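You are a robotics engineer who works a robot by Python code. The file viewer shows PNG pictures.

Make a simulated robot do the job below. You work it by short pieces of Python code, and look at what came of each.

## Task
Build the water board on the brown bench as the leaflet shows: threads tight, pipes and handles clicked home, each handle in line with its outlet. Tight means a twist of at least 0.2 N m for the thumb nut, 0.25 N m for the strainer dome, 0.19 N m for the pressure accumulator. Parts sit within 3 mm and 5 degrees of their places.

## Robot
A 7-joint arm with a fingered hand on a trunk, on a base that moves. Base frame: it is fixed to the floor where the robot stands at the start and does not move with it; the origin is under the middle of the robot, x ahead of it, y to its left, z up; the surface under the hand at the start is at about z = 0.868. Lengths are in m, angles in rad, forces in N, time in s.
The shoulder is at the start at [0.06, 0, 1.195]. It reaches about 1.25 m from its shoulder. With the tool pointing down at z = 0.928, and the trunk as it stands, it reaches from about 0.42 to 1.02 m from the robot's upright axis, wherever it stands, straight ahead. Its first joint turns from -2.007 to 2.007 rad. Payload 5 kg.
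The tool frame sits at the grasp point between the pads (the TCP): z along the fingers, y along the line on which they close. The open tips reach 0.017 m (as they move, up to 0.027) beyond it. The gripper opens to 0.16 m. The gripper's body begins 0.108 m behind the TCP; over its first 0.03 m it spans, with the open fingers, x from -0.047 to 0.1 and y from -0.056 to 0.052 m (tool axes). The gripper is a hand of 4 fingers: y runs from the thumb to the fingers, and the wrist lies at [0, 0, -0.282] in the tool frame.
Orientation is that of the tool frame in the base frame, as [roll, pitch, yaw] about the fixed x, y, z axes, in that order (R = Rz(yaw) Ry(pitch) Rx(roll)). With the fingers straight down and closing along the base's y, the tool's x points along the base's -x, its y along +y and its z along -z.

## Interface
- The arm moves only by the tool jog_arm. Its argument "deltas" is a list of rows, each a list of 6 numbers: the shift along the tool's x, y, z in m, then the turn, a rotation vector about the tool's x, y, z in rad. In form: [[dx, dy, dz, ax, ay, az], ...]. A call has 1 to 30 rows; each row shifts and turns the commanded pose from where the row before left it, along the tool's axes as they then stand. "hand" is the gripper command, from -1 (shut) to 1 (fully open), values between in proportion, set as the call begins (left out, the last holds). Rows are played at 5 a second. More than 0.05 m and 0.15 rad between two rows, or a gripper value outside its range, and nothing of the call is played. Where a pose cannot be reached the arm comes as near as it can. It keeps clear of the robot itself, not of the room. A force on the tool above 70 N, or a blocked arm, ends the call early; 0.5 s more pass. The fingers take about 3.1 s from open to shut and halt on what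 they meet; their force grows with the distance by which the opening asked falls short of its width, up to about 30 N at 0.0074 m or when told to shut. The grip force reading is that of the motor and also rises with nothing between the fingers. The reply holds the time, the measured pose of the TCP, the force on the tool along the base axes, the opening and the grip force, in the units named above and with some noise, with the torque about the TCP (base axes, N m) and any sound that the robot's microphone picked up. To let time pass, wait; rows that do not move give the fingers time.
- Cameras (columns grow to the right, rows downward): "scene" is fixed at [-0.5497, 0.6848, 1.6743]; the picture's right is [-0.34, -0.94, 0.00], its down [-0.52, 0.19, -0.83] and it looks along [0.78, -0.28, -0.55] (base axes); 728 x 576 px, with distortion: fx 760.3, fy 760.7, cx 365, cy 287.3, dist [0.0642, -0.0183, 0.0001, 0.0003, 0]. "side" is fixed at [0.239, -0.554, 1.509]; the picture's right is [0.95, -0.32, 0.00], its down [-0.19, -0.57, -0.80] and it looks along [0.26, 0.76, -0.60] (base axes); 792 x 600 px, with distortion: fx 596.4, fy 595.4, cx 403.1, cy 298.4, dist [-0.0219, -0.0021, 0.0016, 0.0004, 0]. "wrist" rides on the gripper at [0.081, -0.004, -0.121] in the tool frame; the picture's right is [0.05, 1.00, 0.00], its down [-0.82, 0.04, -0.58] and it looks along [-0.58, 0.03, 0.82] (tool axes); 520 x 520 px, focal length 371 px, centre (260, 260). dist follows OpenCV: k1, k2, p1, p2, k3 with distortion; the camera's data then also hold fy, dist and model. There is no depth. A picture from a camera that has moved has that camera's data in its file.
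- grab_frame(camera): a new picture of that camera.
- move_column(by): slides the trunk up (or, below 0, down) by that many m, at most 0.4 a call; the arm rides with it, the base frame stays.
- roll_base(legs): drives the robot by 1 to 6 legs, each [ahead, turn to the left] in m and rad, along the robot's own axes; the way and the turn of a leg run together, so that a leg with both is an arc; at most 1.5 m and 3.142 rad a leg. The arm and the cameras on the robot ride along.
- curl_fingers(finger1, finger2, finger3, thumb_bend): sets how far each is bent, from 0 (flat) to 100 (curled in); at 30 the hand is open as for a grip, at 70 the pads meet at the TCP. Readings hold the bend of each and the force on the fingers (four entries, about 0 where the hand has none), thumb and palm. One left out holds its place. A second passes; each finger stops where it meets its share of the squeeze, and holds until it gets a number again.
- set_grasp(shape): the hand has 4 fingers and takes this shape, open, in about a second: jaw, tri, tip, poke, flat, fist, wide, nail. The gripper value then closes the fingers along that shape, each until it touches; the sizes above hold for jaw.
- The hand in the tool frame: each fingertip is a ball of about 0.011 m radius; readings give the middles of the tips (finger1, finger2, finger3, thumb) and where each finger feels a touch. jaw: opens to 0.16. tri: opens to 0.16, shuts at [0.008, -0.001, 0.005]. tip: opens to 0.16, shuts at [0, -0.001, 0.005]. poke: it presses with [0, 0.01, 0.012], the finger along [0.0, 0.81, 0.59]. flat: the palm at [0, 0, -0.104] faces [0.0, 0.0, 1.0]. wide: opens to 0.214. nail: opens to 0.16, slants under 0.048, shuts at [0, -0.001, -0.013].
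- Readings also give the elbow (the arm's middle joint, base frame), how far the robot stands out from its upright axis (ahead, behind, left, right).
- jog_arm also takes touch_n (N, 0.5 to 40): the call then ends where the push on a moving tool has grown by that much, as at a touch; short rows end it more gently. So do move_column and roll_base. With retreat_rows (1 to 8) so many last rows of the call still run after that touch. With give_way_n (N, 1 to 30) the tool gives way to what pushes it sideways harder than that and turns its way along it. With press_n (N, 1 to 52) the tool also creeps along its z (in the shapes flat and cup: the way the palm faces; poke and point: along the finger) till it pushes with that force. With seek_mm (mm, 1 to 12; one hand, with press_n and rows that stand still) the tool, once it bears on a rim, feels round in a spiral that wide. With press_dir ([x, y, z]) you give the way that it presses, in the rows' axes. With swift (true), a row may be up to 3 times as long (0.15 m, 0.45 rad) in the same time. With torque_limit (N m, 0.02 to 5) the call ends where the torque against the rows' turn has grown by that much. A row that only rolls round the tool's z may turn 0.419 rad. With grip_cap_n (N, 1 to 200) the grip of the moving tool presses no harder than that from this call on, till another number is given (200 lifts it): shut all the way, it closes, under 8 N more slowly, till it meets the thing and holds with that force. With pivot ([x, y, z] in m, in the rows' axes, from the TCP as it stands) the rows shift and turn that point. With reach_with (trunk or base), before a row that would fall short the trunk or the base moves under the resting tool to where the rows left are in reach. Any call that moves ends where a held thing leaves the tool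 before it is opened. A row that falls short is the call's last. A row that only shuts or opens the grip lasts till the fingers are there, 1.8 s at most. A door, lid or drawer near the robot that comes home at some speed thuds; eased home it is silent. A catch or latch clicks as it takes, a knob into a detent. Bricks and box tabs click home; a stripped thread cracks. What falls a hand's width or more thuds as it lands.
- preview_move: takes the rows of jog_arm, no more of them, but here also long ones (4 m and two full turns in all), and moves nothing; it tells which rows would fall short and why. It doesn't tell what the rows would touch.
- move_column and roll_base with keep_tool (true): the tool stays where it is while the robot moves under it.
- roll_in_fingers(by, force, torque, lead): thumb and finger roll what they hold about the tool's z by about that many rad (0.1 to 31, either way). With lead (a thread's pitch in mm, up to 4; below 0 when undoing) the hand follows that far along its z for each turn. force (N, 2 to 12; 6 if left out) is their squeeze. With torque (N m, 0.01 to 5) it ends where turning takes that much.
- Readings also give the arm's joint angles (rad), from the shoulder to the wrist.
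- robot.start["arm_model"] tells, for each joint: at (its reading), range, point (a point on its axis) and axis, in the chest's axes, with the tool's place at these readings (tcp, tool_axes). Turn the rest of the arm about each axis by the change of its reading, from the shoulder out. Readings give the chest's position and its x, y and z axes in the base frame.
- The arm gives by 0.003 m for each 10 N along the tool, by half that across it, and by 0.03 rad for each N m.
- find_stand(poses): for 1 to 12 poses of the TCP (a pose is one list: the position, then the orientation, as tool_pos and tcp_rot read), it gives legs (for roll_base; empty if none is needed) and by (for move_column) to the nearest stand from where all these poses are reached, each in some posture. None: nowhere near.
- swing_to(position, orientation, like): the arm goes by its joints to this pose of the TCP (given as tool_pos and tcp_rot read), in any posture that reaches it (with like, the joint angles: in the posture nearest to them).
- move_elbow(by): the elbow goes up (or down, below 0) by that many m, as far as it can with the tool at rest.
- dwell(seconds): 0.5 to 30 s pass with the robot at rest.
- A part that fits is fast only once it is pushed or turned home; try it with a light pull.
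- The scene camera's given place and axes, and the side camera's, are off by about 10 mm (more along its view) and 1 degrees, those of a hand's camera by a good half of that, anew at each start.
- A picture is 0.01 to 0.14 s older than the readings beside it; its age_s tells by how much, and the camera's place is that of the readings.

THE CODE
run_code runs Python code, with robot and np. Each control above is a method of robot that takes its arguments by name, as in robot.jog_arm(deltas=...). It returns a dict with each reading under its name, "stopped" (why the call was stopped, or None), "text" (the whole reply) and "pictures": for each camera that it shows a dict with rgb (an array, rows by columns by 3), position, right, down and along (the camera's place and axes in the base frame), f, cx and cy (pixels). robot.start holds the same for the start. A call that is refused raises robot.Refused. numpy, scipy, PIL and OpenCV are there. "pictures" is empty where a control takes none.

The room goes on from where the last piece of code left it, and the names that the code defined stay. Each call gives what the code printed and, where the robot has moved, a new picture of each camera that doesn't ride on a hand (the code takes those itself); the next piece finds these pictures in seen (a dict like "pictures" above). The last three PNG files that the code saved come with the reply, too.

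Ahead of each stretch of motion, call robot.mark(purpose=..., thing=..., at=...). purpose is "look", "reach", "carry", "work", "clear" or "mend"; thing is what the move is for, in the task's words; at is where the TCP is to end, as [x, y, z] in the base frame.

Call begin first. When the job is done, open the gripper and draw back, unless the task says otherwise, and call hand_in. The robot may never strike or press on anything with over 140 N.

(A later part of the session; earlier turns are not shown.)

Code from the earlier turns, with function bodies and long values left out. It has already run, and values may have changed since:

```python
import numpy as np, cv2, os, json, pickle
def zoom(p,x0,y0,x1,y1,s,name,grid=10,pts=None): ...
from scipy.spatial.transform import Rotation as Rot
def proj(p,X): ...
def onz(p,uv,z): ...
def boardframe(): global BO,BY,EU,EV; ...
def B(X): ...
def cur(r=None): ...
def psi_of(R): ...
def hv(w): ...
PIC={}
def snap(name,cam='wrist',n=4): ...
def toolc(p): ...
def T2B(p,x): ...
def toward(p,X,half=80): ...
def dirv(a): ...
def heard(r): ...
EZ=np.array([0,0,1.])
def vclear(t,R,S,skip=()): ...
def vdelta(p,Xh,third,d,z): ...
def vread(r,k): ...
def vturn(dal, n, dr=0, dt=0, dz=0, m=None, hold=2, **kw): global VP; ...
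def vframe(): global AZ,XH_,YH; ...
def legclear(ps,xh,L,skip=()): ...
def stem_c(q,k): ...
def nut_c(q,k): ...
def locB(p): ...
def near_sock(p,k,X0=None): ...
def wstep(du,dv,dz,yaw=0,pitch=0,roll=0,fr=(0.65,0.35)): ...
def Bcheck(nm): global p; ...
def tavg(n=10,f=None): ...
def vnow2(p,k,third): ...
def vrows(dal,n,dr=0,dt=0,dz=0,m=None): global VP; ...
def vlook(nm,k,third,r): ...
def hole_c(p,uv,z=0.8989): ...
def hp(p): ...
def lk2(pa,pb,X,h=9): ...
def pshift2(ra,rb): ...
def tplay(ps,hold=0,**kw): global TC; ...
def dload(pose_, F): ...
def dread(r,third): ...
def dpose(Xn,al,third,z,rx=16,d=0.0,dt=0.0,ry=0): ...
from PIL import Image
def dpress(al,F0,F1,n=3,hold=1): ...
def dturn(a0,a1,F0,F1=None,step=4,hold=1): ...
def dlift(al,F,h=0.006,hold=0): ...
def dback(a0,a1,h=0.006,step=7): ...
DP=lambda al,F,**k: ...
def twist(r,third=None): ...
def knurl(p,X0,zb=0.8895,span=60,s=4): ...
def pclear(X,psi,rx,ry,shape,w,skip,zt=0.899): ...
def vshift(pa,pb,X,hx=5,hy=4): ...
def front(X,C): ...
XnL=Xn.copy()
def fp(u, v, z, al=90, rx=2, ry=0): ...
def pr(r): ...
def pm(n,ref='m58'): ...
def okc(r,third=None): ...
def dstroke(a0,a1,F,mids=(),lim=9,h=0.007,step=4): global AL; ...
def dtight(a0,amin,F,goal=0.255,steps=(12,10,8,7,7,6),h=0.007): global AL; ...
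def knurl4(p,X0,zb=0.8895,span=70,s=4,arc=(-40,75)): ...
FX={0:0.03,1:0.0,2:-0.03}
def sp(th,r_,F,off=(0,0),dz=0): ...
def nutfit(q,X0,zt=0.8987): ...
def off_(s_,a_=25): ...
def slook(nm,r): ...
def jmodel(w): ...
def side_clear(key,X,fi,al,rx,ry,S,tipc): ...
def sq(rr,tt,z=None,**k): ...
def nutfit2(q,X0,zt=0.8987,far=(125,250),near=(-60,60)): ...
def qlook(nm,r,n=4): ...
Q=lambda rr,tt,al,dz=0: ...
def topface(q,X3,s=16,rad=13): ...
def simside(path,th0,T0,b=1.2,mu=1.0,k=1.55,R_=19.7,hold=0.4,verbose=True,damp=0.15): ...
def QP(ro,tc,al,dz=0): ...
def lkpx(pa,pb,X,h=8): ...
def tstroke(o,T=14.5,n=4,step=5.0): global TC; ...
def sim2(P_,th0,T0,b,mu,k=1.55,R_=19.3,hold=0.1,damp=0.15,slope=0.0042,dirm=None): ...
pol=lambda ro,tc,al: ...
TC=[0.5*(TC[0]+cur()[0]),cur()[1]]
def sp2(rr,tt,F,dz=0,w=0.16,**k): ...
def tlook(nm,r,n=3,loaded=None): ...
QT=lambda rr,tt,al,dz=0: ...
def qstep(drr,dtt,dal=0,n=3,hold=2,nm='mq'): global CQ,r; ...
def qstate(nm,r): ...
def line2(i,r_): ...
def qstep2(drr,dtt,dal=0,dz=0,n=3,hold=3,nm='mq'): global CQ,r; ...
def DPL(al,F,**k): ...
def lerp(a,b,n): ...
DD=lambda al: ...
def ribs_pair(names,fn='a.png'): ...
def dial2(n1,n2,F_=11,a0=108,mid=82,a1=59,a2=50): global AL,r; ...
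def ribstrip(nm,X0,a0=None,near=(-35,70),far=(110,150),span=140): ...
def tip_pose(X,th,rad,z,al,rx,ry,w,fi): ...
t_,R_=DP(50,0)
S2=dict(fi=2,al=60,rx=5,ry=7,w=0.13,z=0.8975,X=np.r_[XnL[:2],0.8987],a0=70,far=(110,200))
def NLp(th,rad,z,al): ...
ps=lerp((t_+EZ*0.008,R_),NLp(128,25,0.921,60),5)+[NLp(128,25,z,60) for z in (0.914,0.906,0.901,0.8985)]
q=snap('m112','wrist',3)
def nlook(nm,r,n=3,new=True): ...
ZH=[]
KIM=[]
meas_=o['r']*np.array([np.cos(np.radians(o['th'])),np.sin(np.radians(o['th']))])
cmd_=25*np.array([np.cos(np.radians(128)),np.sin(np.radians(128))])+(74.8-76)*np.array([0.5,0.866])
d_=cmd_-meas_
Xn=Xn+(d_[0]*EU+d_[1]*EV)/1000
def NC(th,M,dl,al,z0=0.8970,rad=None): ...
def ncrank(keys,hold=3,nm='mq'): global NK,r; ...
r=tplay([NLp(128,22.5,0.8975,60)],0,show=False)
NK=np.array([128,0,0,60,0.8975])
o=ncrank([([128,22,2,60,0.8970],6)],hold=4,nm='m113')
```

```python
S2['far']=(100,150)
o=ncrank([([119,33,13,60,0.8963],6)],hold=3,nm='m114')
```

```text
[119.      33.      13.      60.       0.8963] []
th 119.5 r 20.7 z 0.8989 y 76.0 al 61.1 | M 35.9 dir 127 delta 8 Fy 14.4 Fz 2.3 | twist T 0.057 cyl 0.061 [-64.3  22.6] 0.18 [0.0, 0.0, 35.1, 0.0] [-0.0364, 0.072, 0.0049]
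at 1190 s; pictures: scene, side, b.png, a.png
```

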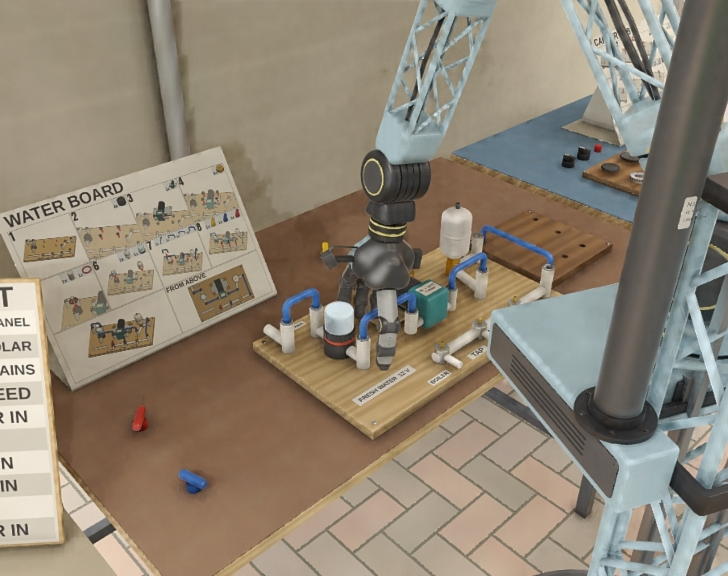

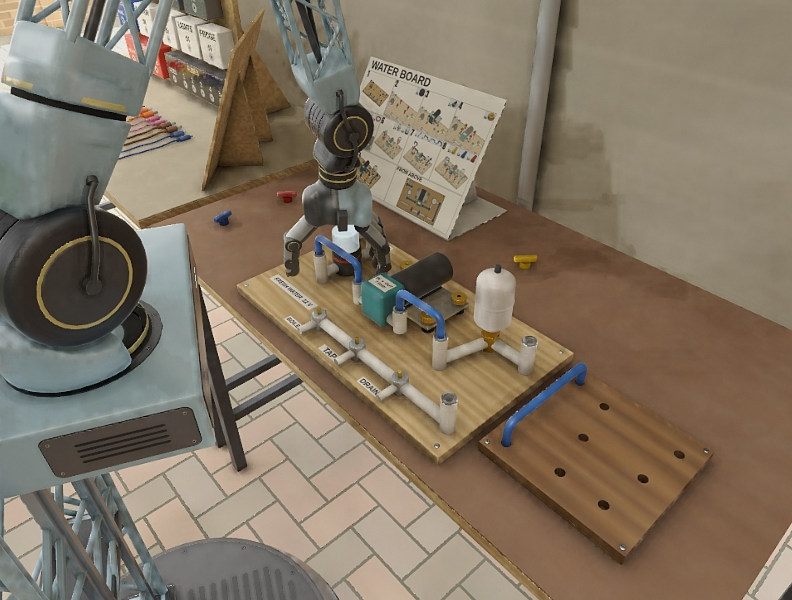

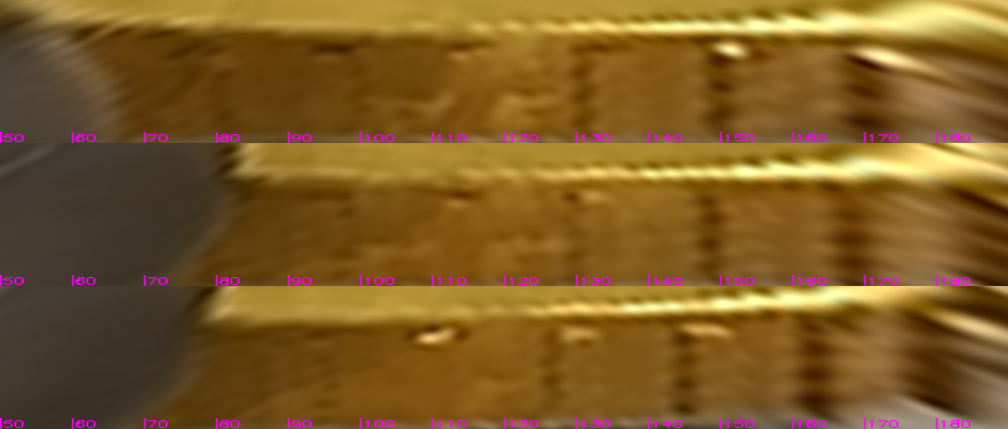

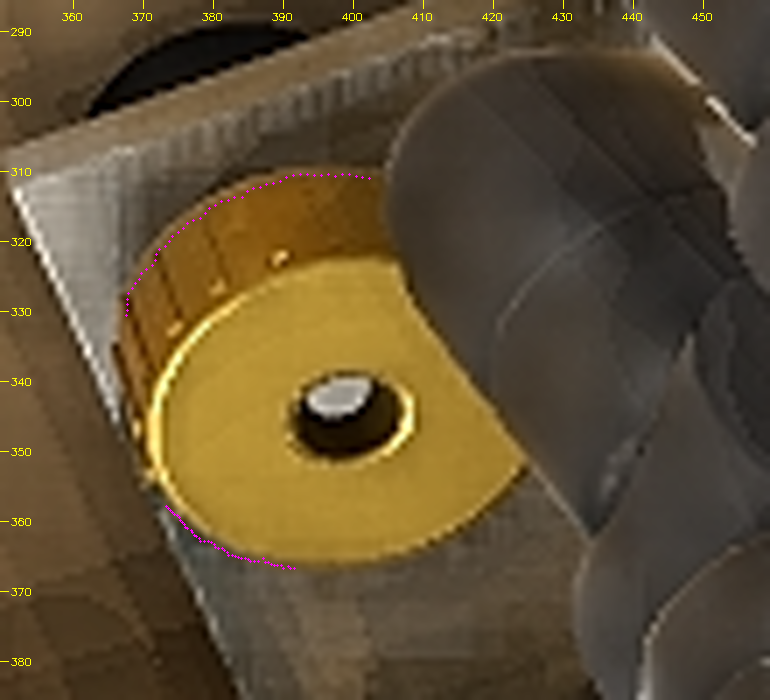

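```python
o=ncrank([([110,41,19,59,0.8960],6)],hold=3,nm='m115')
```

```text
[110.     41.     19.     59.      0.896] []
th 35.0 r 16.1 z 0.8949 y 84.8 al 54.8 | M 20.3 dir 82 delta 47 Fy 18.0 Fz 1.1 | twist T -0.544 cyl 0.182 [-66.6  22.8] 0.17 [0.0, 0.0, 9.6, 0.0] [-0.0292, 0.0804, 0.0037]
at 1192 s; pictures: scene, side, b.png, a.png
```

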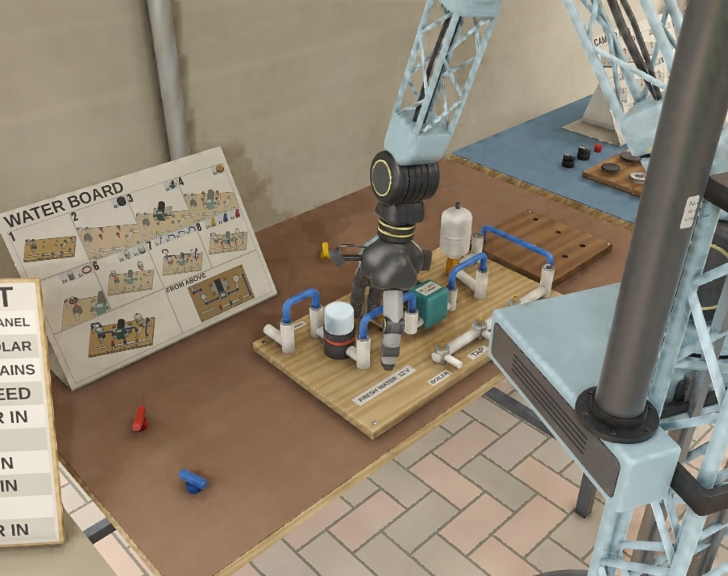

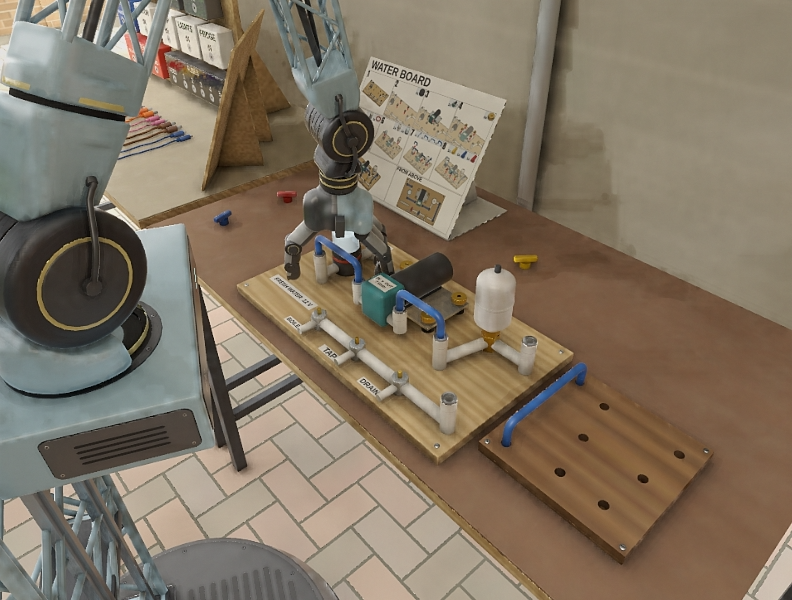

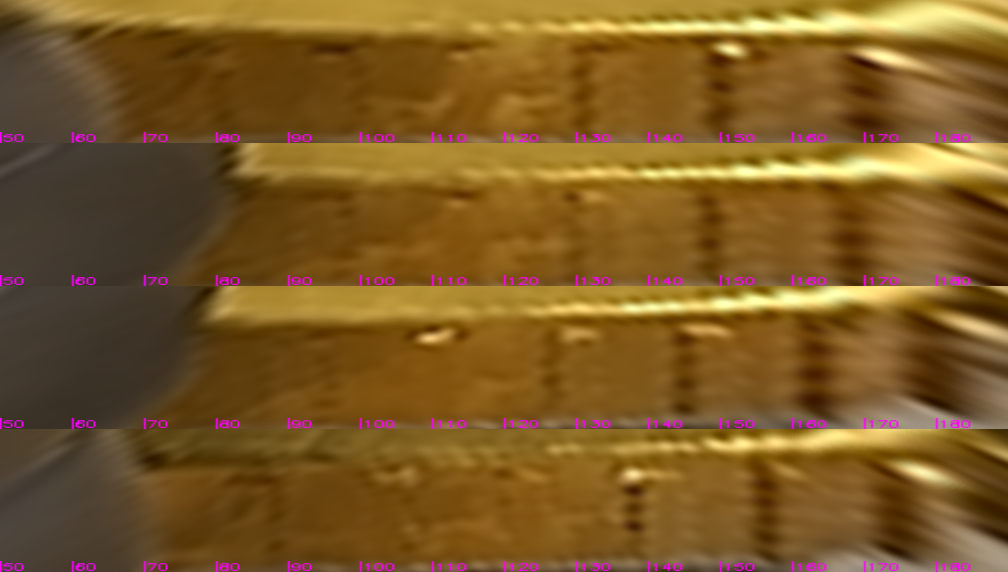

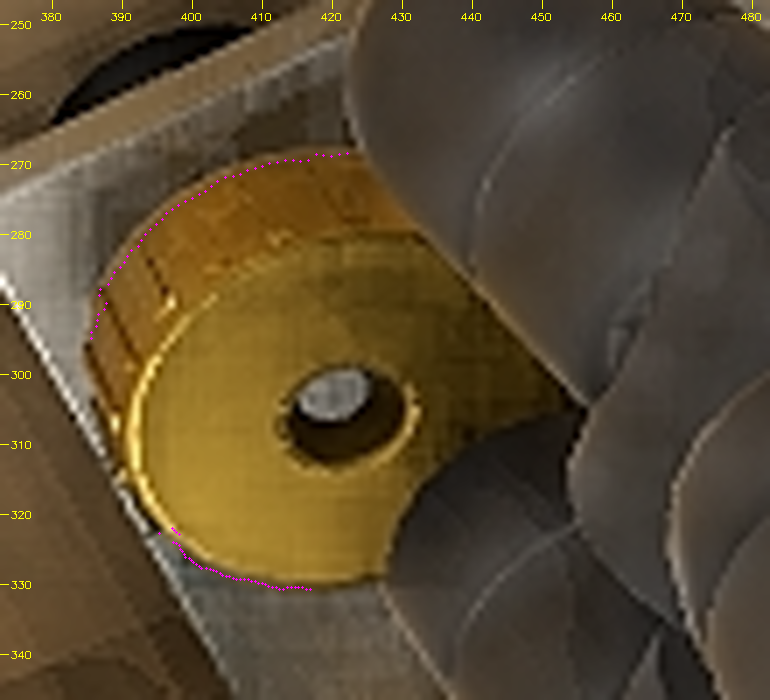

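```python
print(r['text'][:900]); print(line2(0,r))
t_,R_=cur(r); F=np.array(r['mean force']); T=np.array(r['ft_torque']); print('F tool',R_.T@F,'T tool',R_.T@T, 'Fi',R_.T@np.array(r['wrist_force']))
S_=jmodel(0.13)[0]; print(vclear(t_,R_,S_,('stNL','plate')), vclear(t_,R_,S_,('stNL','plate','motor')))
Image.fromarray(PIC['m115']['rgb']).resize((1040,1040),Image.BICUBIC).save('c.png'); pm('m115','m63')
q=PIC['m115c']; u_=proj(q,Xn); zoom(q,u_[0]-70,u_[1]-80,u_[0]+70,u_[1]+60,6,'a.png')
```

```text
time: 1192.3
tool_pos: [0.4, 0.3036, 0.9102]
tcp_rot: [-3.067, -0.128, 1.354]
wrist_force: [10.3, 0.4, 1.0]
mean force: [19.53, 5.46, 1.06]
ft_torque: [-0.08, -0.23, 0.52]
gripper_width: 0.132
grip_force: 0.1
shape: jaw
bend: [37.0, 38.0, 33.0, 37.0]
finger forces: [0.0, 0.0, 9.6, 0.0, 0.0, 0.0]
fingertips: [[0.0297, 0.076, 0.0057], [-0.0001, 0.0753, 0.0068], [-0.0301, 0.0848, 0.0047], [0.0001, -0.0782, 0.0033]]
touch: [-, -, [-0.0292, 0.0804, 0.0037], -]
joint angles: [-0.632, 0.483, 0.016, 2.374, 0.517, 0.271, 0.358]
elbow: [0.2789, 0.1598, 1.6222]
joints allow a turn about the tool's z of: [3.316, -5.061]
trunk travel left (down, up): [-0.553, 0.437]
robot x, y, heading: [0.0012, 0.0025, -0.004]
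stands out: [0.502, 0.31, 0.39, 0.35]
chest position: [0.0019, 0.0003, 1.1973]
chest axes: [[1.0, -0.0002, -0.0006], [0.0002, 1.0, 0.0], [0.0006, 0.0, 1.0]]
stops so far: 1, the hardest at 86 
0 t1192 NL jaw w132 al55 rx4 ry7 f2 th26 r18.0 z0.8954 F(3,20,1) tw-0.49 ff[0, 0, 9, 0]
F tool [ 9.5905 17.8609 -1.1687] T tool [-0.1735 -0.0693 -0.543 ] Fi [ 2.7125  9.896  -1.4005]
(5.7, 'motor', (-30, 85, -16)) (10.4, 'pipeA', (-34, 41, -74))
[-0.85 -0.76  0.91] [-0.51 -0.4   0.77] [-0.45 -0.41  0.96] [ -9.82 -29.15   0.12] [-0.02 -0.1   0.86] [0.07 0.1  0.91]
at 1192 s; pictures: c.png, a.png
```

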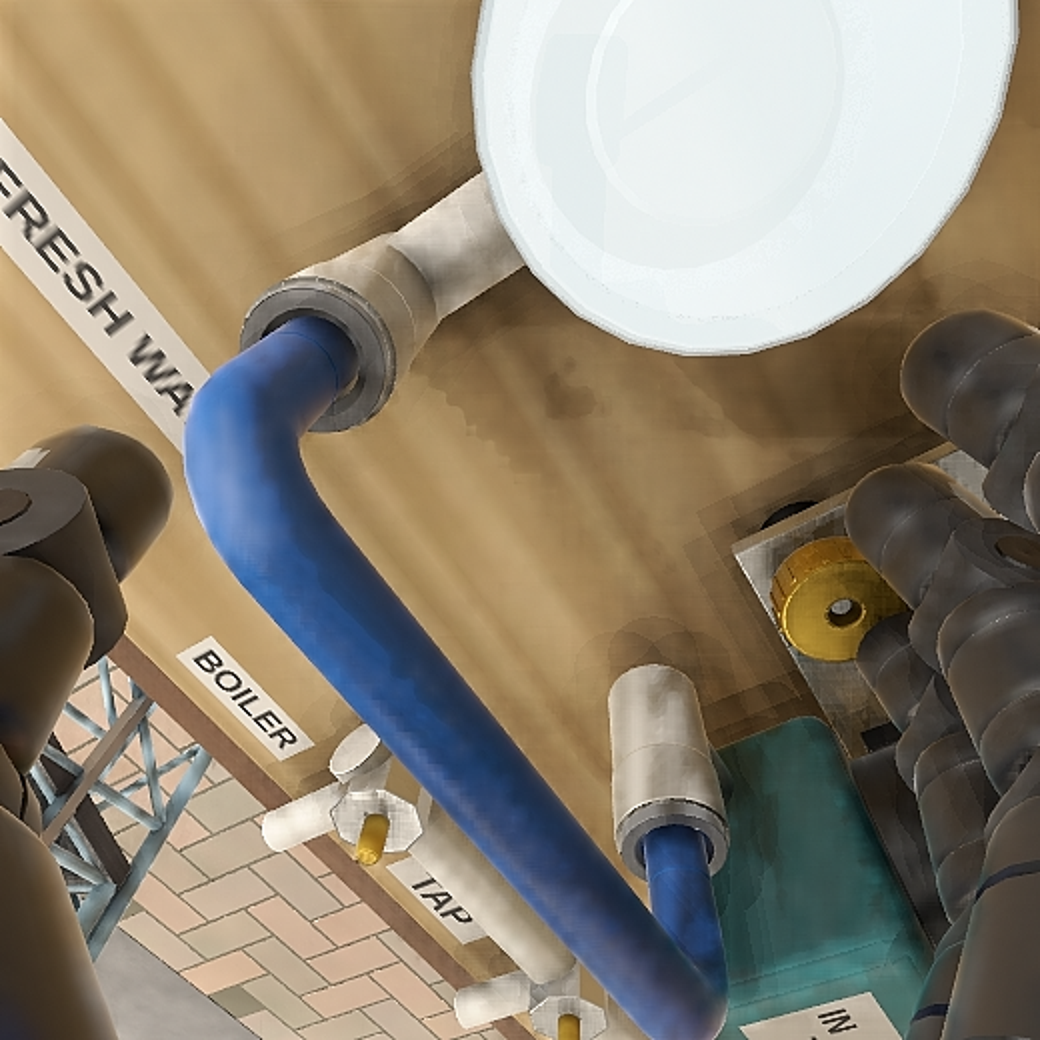

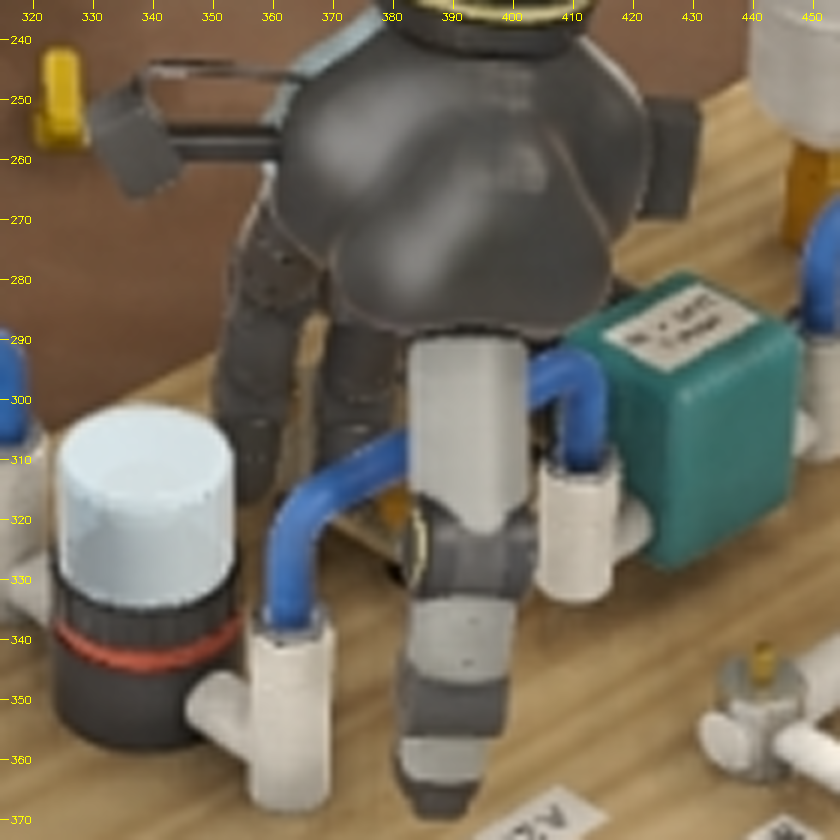

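```python
c_=TC[0]+TC[1]@np.array([-0.03,0.076,0.006]); print('cmd tip',B(c_)-B(Xn))
ps=lerp(TC,NLp(62,25,0.8985,58),6)+[NLp(78,27,0.8985,59),NLp(93,27,0.8985,60),NLp(104,26,0.898,60),NLp(108,24,0.8975,60)]
print([vclear(t,R,S_,('stNL','plate'))[:2] for t,R in ps])
robot.mark(purpose='reach',thing='near-left thumb nut',at=[float(x) for x in ps[-1][0]])
r=tplay(ps,2,show=False,hand=hv(0.13)); S2['far']=(110,200); o=nlook('m116',r); print(r['fingertips'][2],r['wrist_force'],heard(r))
```

```text
cmd tip [ 8.6908 -5.6085 -6.8   ]
[(5.5, 'motor'), (5.2, 'motor'), (4.9, 'motor'), (4.5, 'motor'), (4.2, 'motor'), (3.9, 'motor'), (8.8, 'stFL'), (12.6, 'stFL'), (16.3, 'stFL'), (18.0, 'board')]
th 107.9 r 22.9 z 0.9011 y 74.0 al 60.2 | M 1.4 dir 114 delta 6 Fy 0.8 Fz 0.4 | twist T -0.051 cyl 0.002 [-64.1  22.4] 0.15 [0.1, 0.0, 0.8, 0.0] [-0.0374, 0.0678, 0.0061]
[-0.0296, 0.074, 0.0054] [0.3, 0.2, -0.8] ['stops so far: 1, the hardest at 86 N']
at 1195 s; pictures: scene, side, b.png, a.png
```

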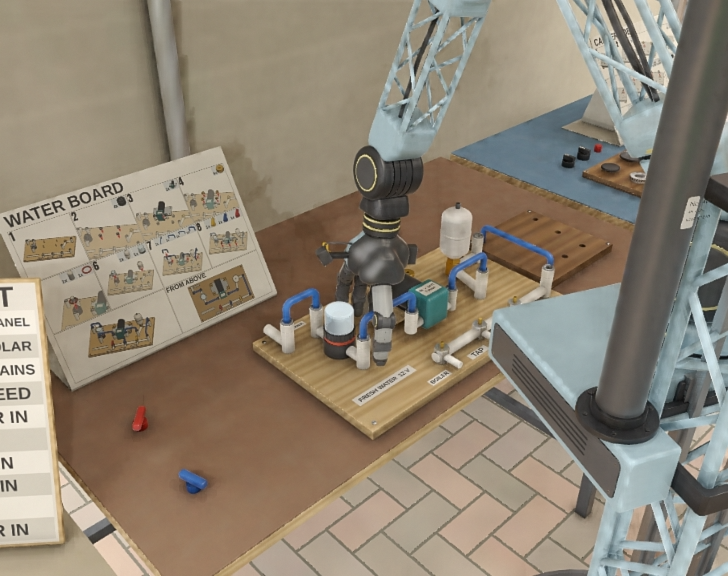

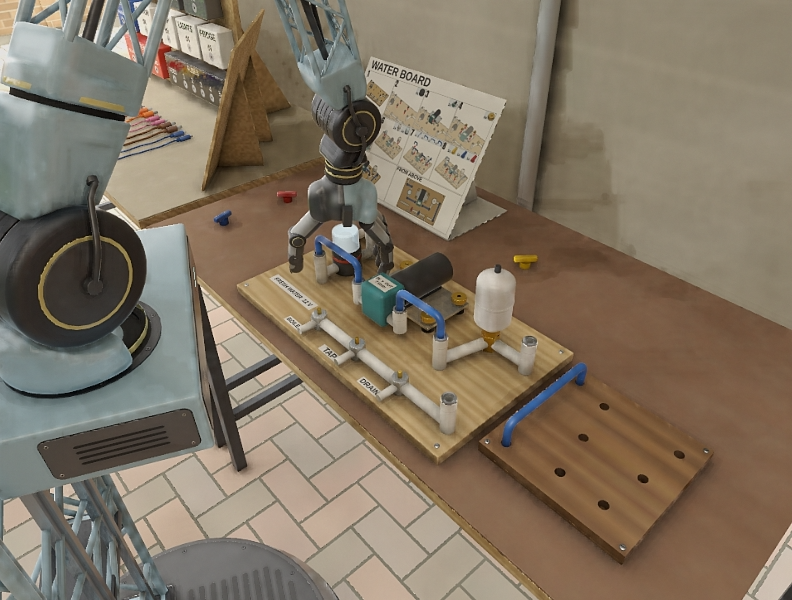

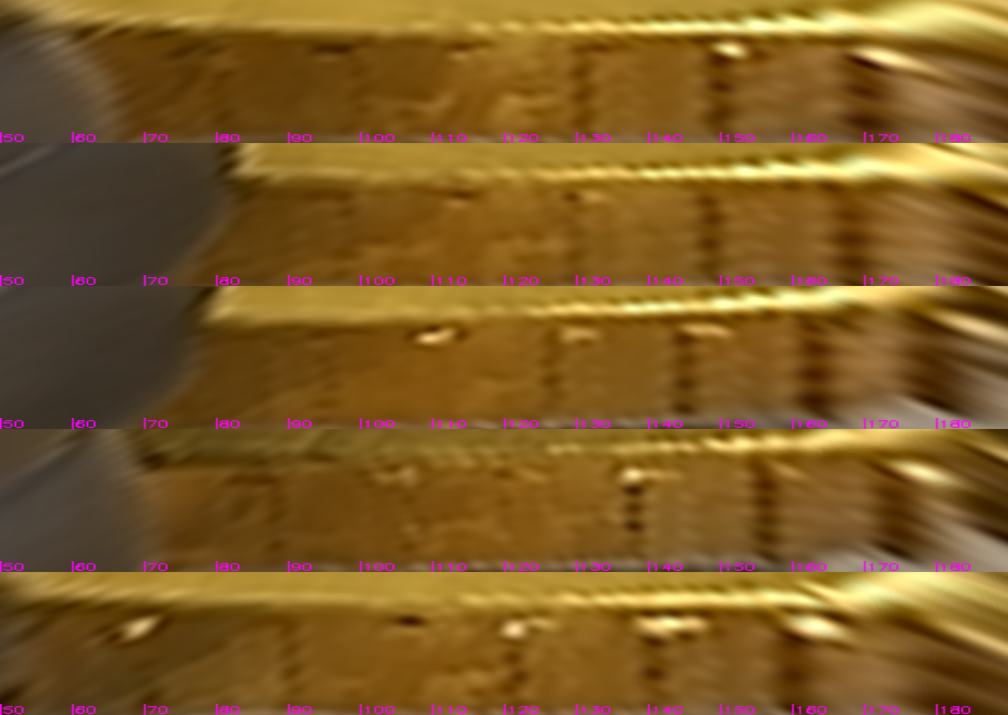

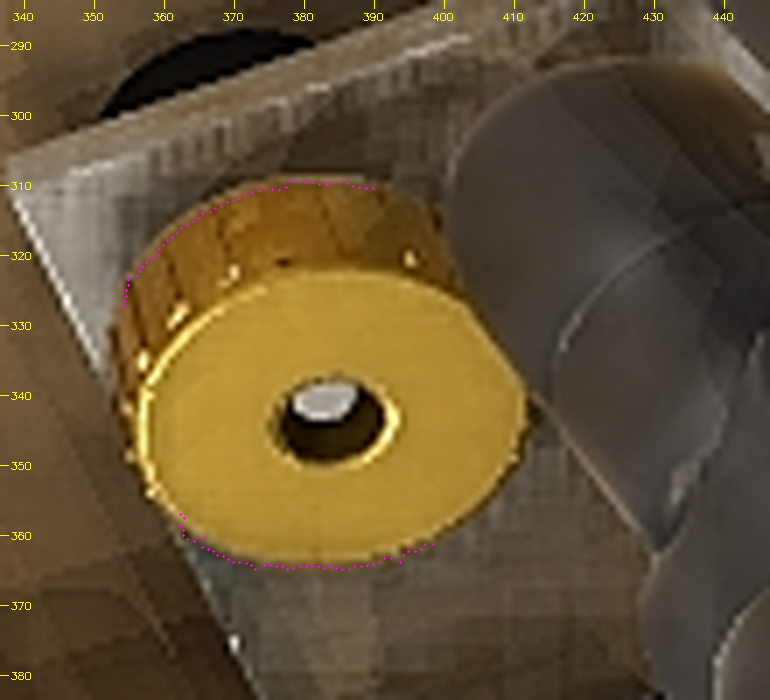

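```python
robot.mark(purpose='work',thing='near-left thumb nut',at=[float(x) for x in NC(102,50,24,60)[0]])
NK=np.array([108,0,0,60,0.8970])
o=ncrank([([107,20,4,60,0.8960],5),([105,27,18,60,0.8958],5)],hold=4,nm='m117')
```

```text
[105.      27.      18.      60.       0.8958] []
th 83.9 r 20.7 z 0.8990 y 80.7 al 59.7 | M 23.1 dir 100 delta 17 Fy 17.5 Fz 0.7 | twist T 0.163 cyl 0.080 [-64.2  22.9] 0.15 [0.1, 0.0, 24.1, 0.0] [-0.0341, 0.0724, 0.0047]
at 1198 s; pictures: scene, side, b.png, a.png
```

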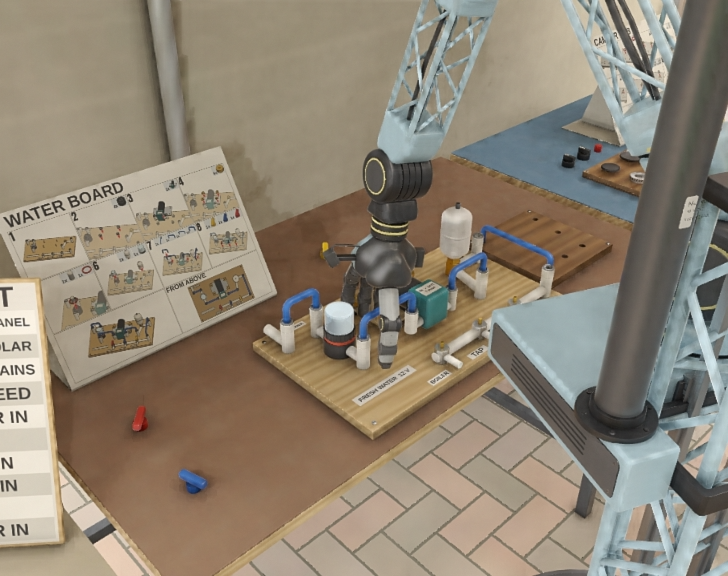

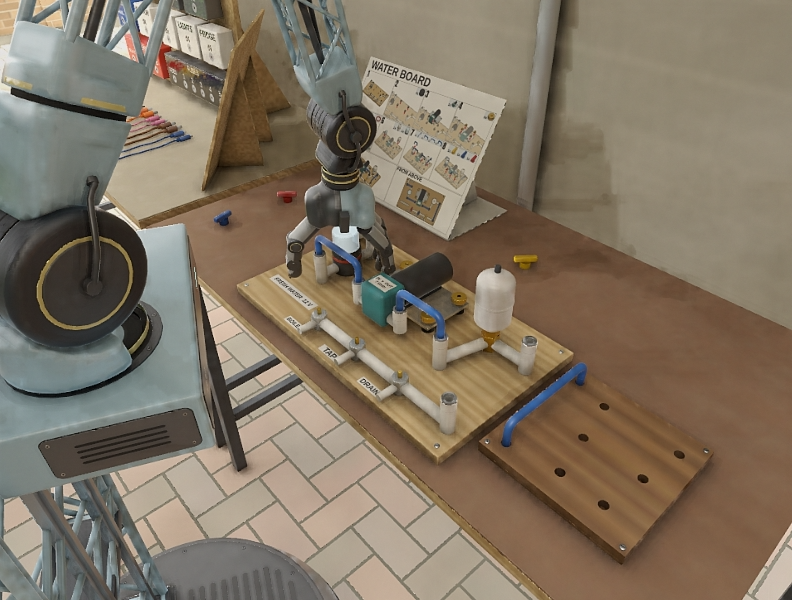

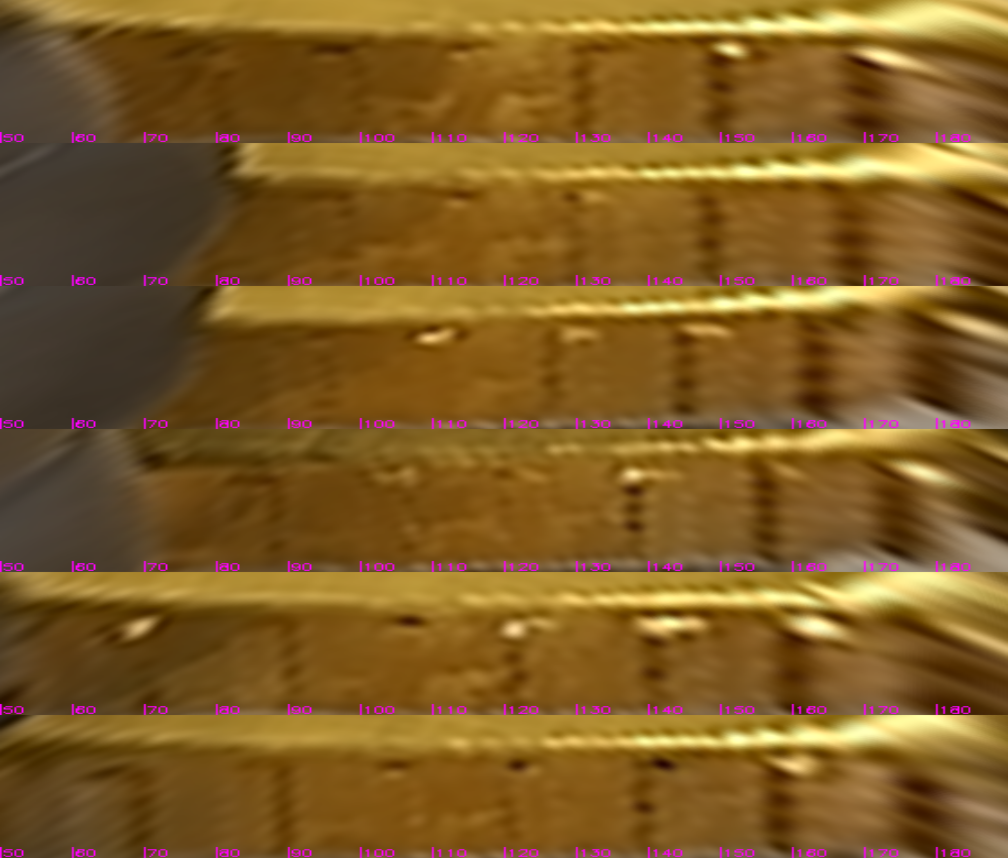

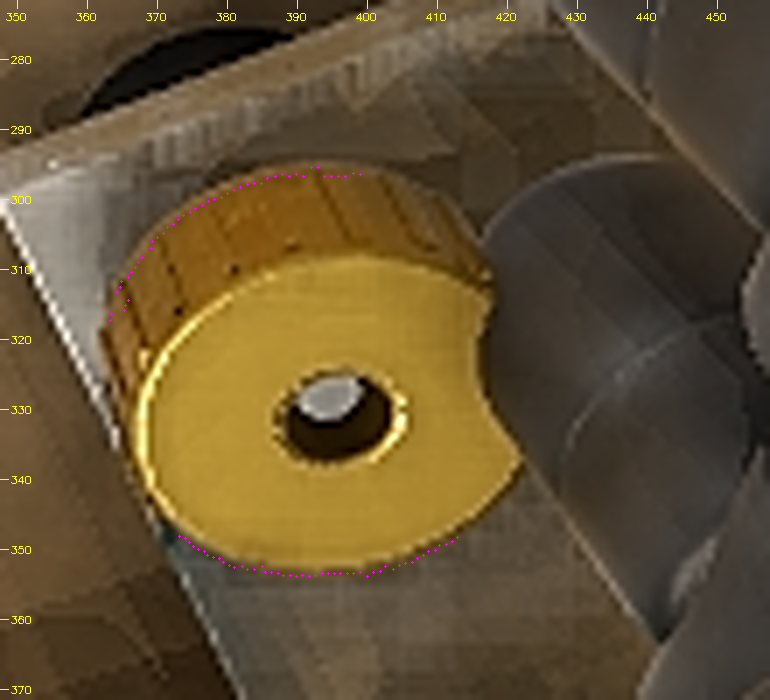

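```python
NC0=NC
def recal(o,z0):
    global NOFF,NK
    NK=np.array([o['th'],o['M'],o['dl'],NK[3],z0]); t,R=NC0(*NK); NOFF=TC[0]-t; NOFF[2]=0; print('offset',np.round([NOFF@EU*1000,NOFF@EV*1000,(TC[0]-t)[2]*1000],1))
def NC(*a,**k):
    t,R=NC0(*a,**k); return t+NOFF,R
NOFF=np.zeros(3); recal(o,0.8958)
o=ncrank([([83,30,19,57,0.8953],5)],hold=4,nm='m118')
```

```text
offset [-2.3 -0.7 -0.4]
[83.     30.     19.     57.      0.8953] []
th 87.8 r 19.5 z 0.8976 y 78.4 al 57.5 | M 31.8 dir 95 delta 7 Fy 25.1 Fz 3.0 | twist T 0.062 cyl 0.050 [-64.8  24.3] 0.24 [0.1, 0.1, 31.7, 0.1] [-0.0345, 0.0726, 0.0052]
at 1200 s; pictures: scene, side, b.png, a.png
```

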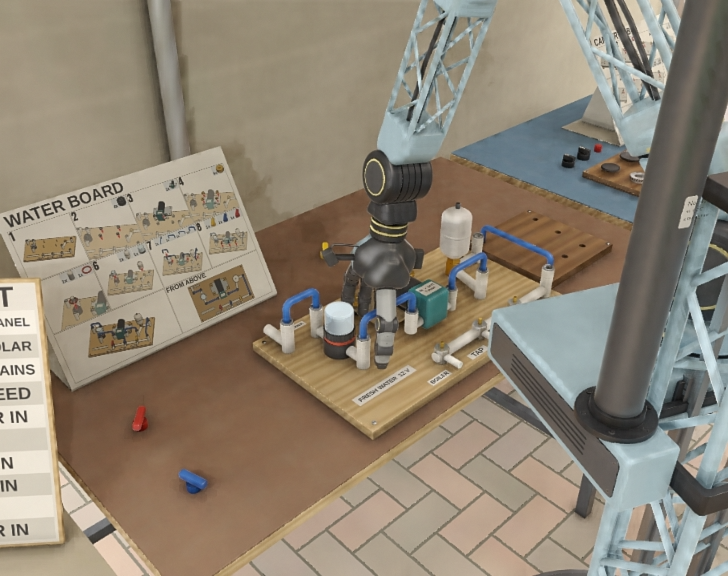

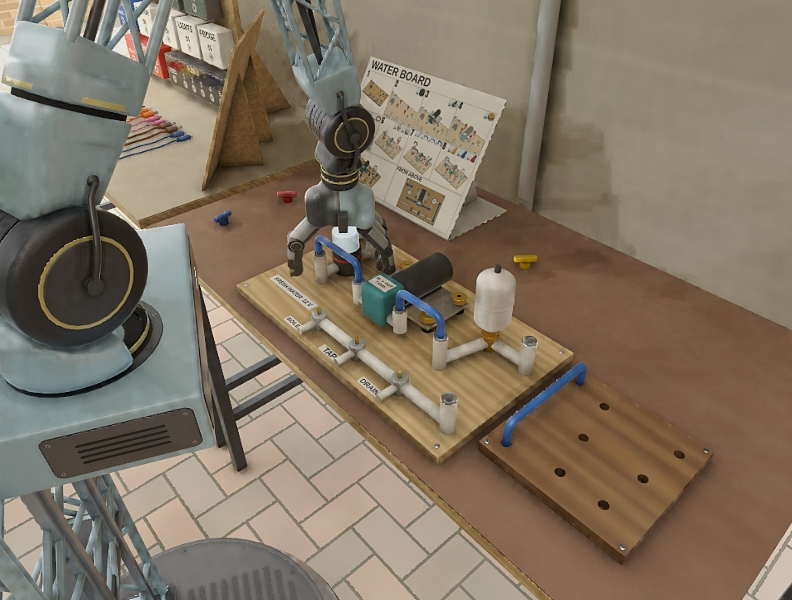

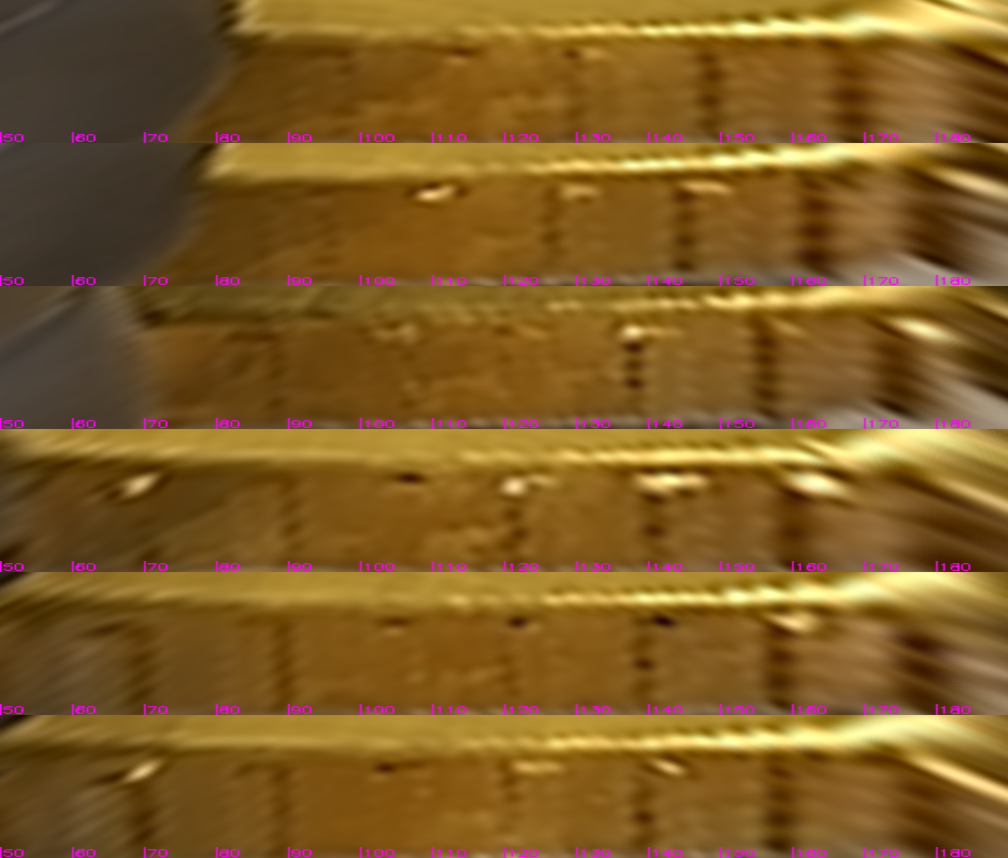

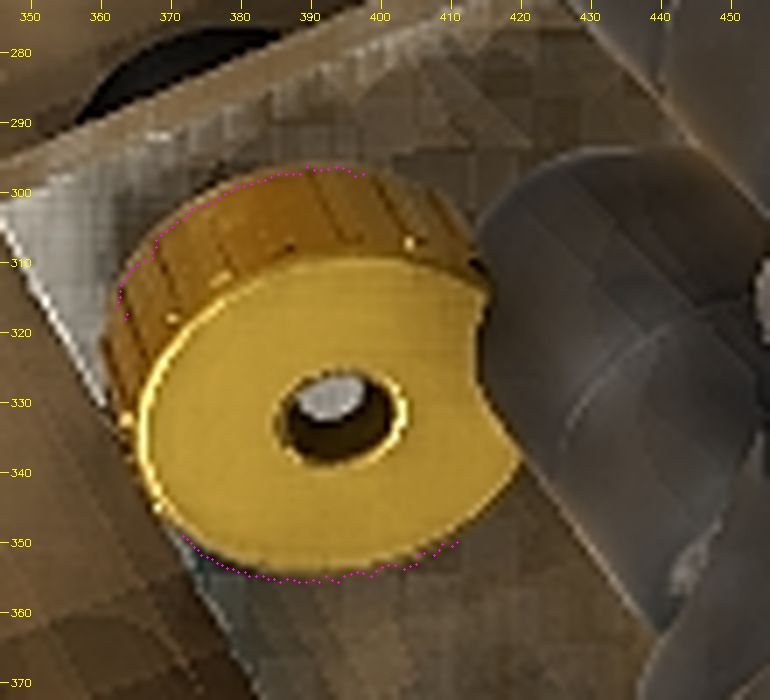

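```python
def nstep(dy,dx,dz=0,dal=0,n=4,hold=3,nm='mq'):
    global r
    t0,R0_=TC; al_=psi_of(cur(r)[1])+156.7; d=(dy*dirv(al_-66.7)+dx*dirv(al_+23.3)+dz*EZ)/1000; piv=S2['X']; ps=[]
    c0=cur(r)[0]+cur(r)[1]@np.array([-0.03,0.078,0.006])
    for k in range(1,n+1):
        Qz=Rot.from_rotvec([0,0,np.radians(dal)*k/n]).as_matrix(); ctip=t0+R0_@np.array([-0.03,0.078,0.006])
        ps.append((ctip+Qz@(t0-ctip)+d*k/n,Qz@R0_))
    r=tplay(ps,hold,show=False); h=[x for x in heard(r) if 'heard' in x]; print(h,r['wrist_force'],r['mean force']); return nlook(nm,r)
o=nstep(0,-4,-0.5,n=4,nm='m119')
```

```text
[] [28.5, 20.4, 3.3] [29.14, 21.0, 3.57]
th 85.1 r 20.3 z 0.8976 y 78.6 al 58.4 | M 35.9 dir 102 delta 17 Fy 25.8 Fz 3.6 | twist T 0.153 cyl 0.131 [-64.8  23.6] 0.16 [0.0, 0.0, 34.7, 0.1] [-0.0343, 0.0718, 0.0052]
at 1202 s; pictures: scene, side, b.png, a.png
```

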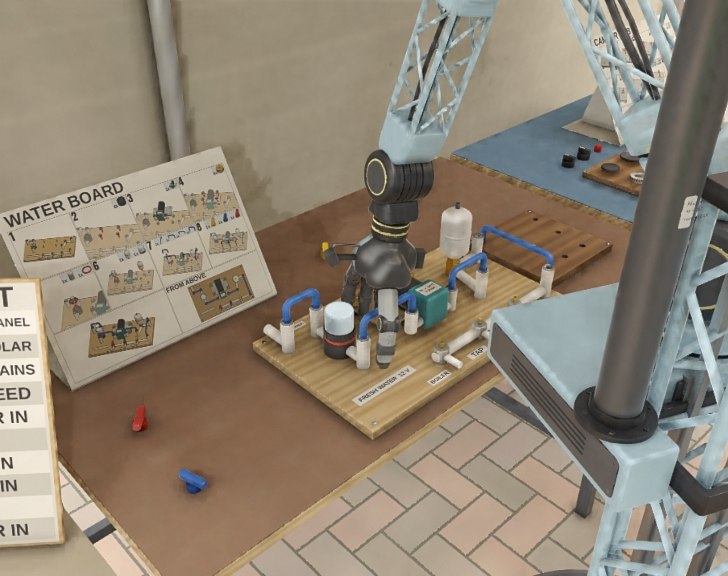

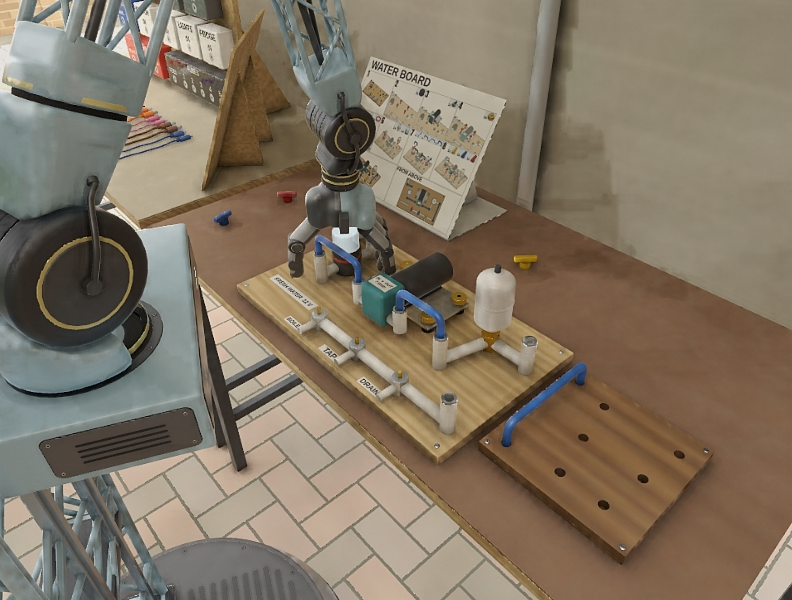

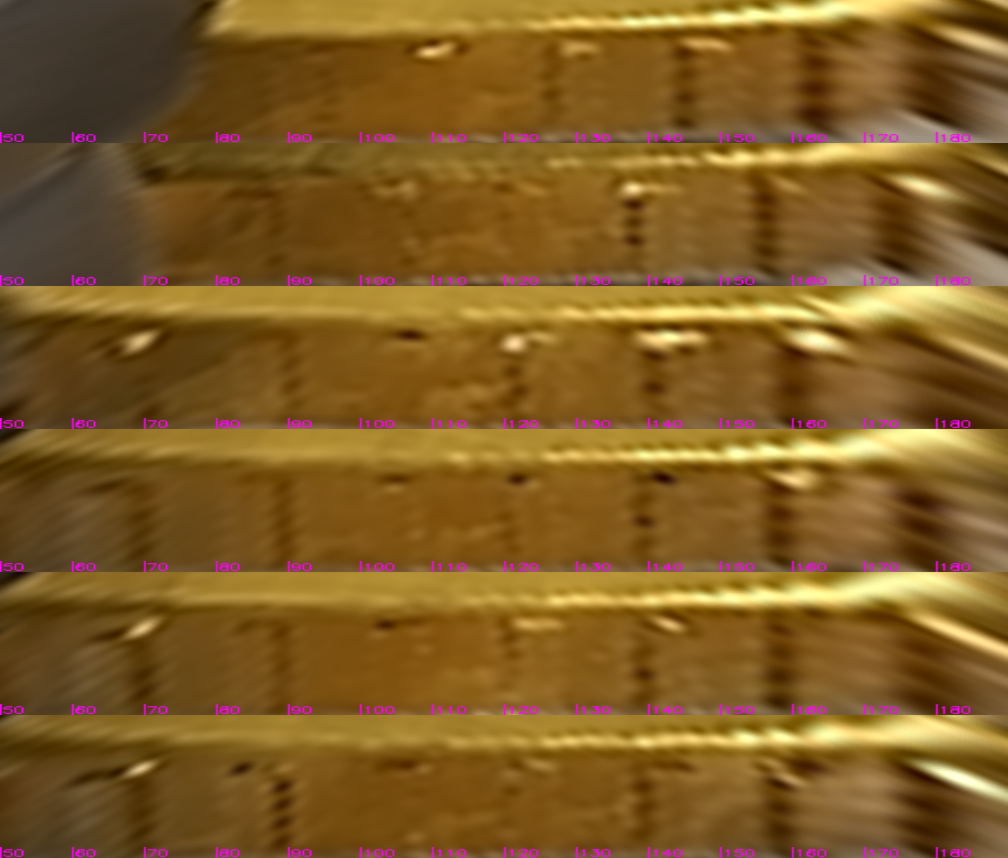

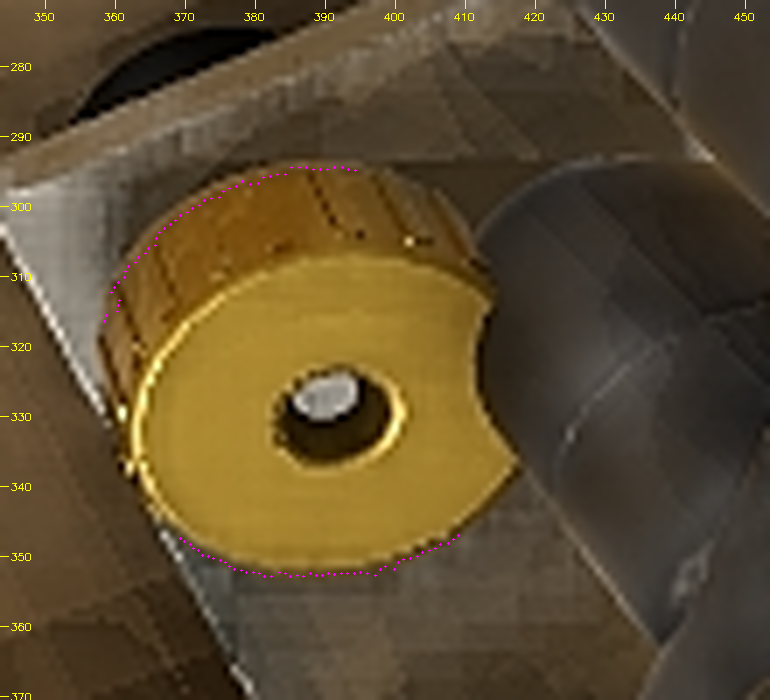

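```python
o=nstep(-2.0,-3.5,-0.6,dal=-3,n=4,nm='m120')
```

```text
[] [34.0, 23.8, 1.9] [33.84, 23.84, 2.84]
th 78.7 r 20.2 z 0.8962 y 78.6 al 55.8 | M 41.4 dir 102 delta 23 Fy 28.7 Fz 2.8 | twist T 0.207 cyl 0.198 [-65.6  23.1] 0.2 [0.0, 0.1, 39.9, 0.0] [-0.0346, 0.0722, 0.0061]
at 1203 s; pictures: scene, side, b.png, a.png
```

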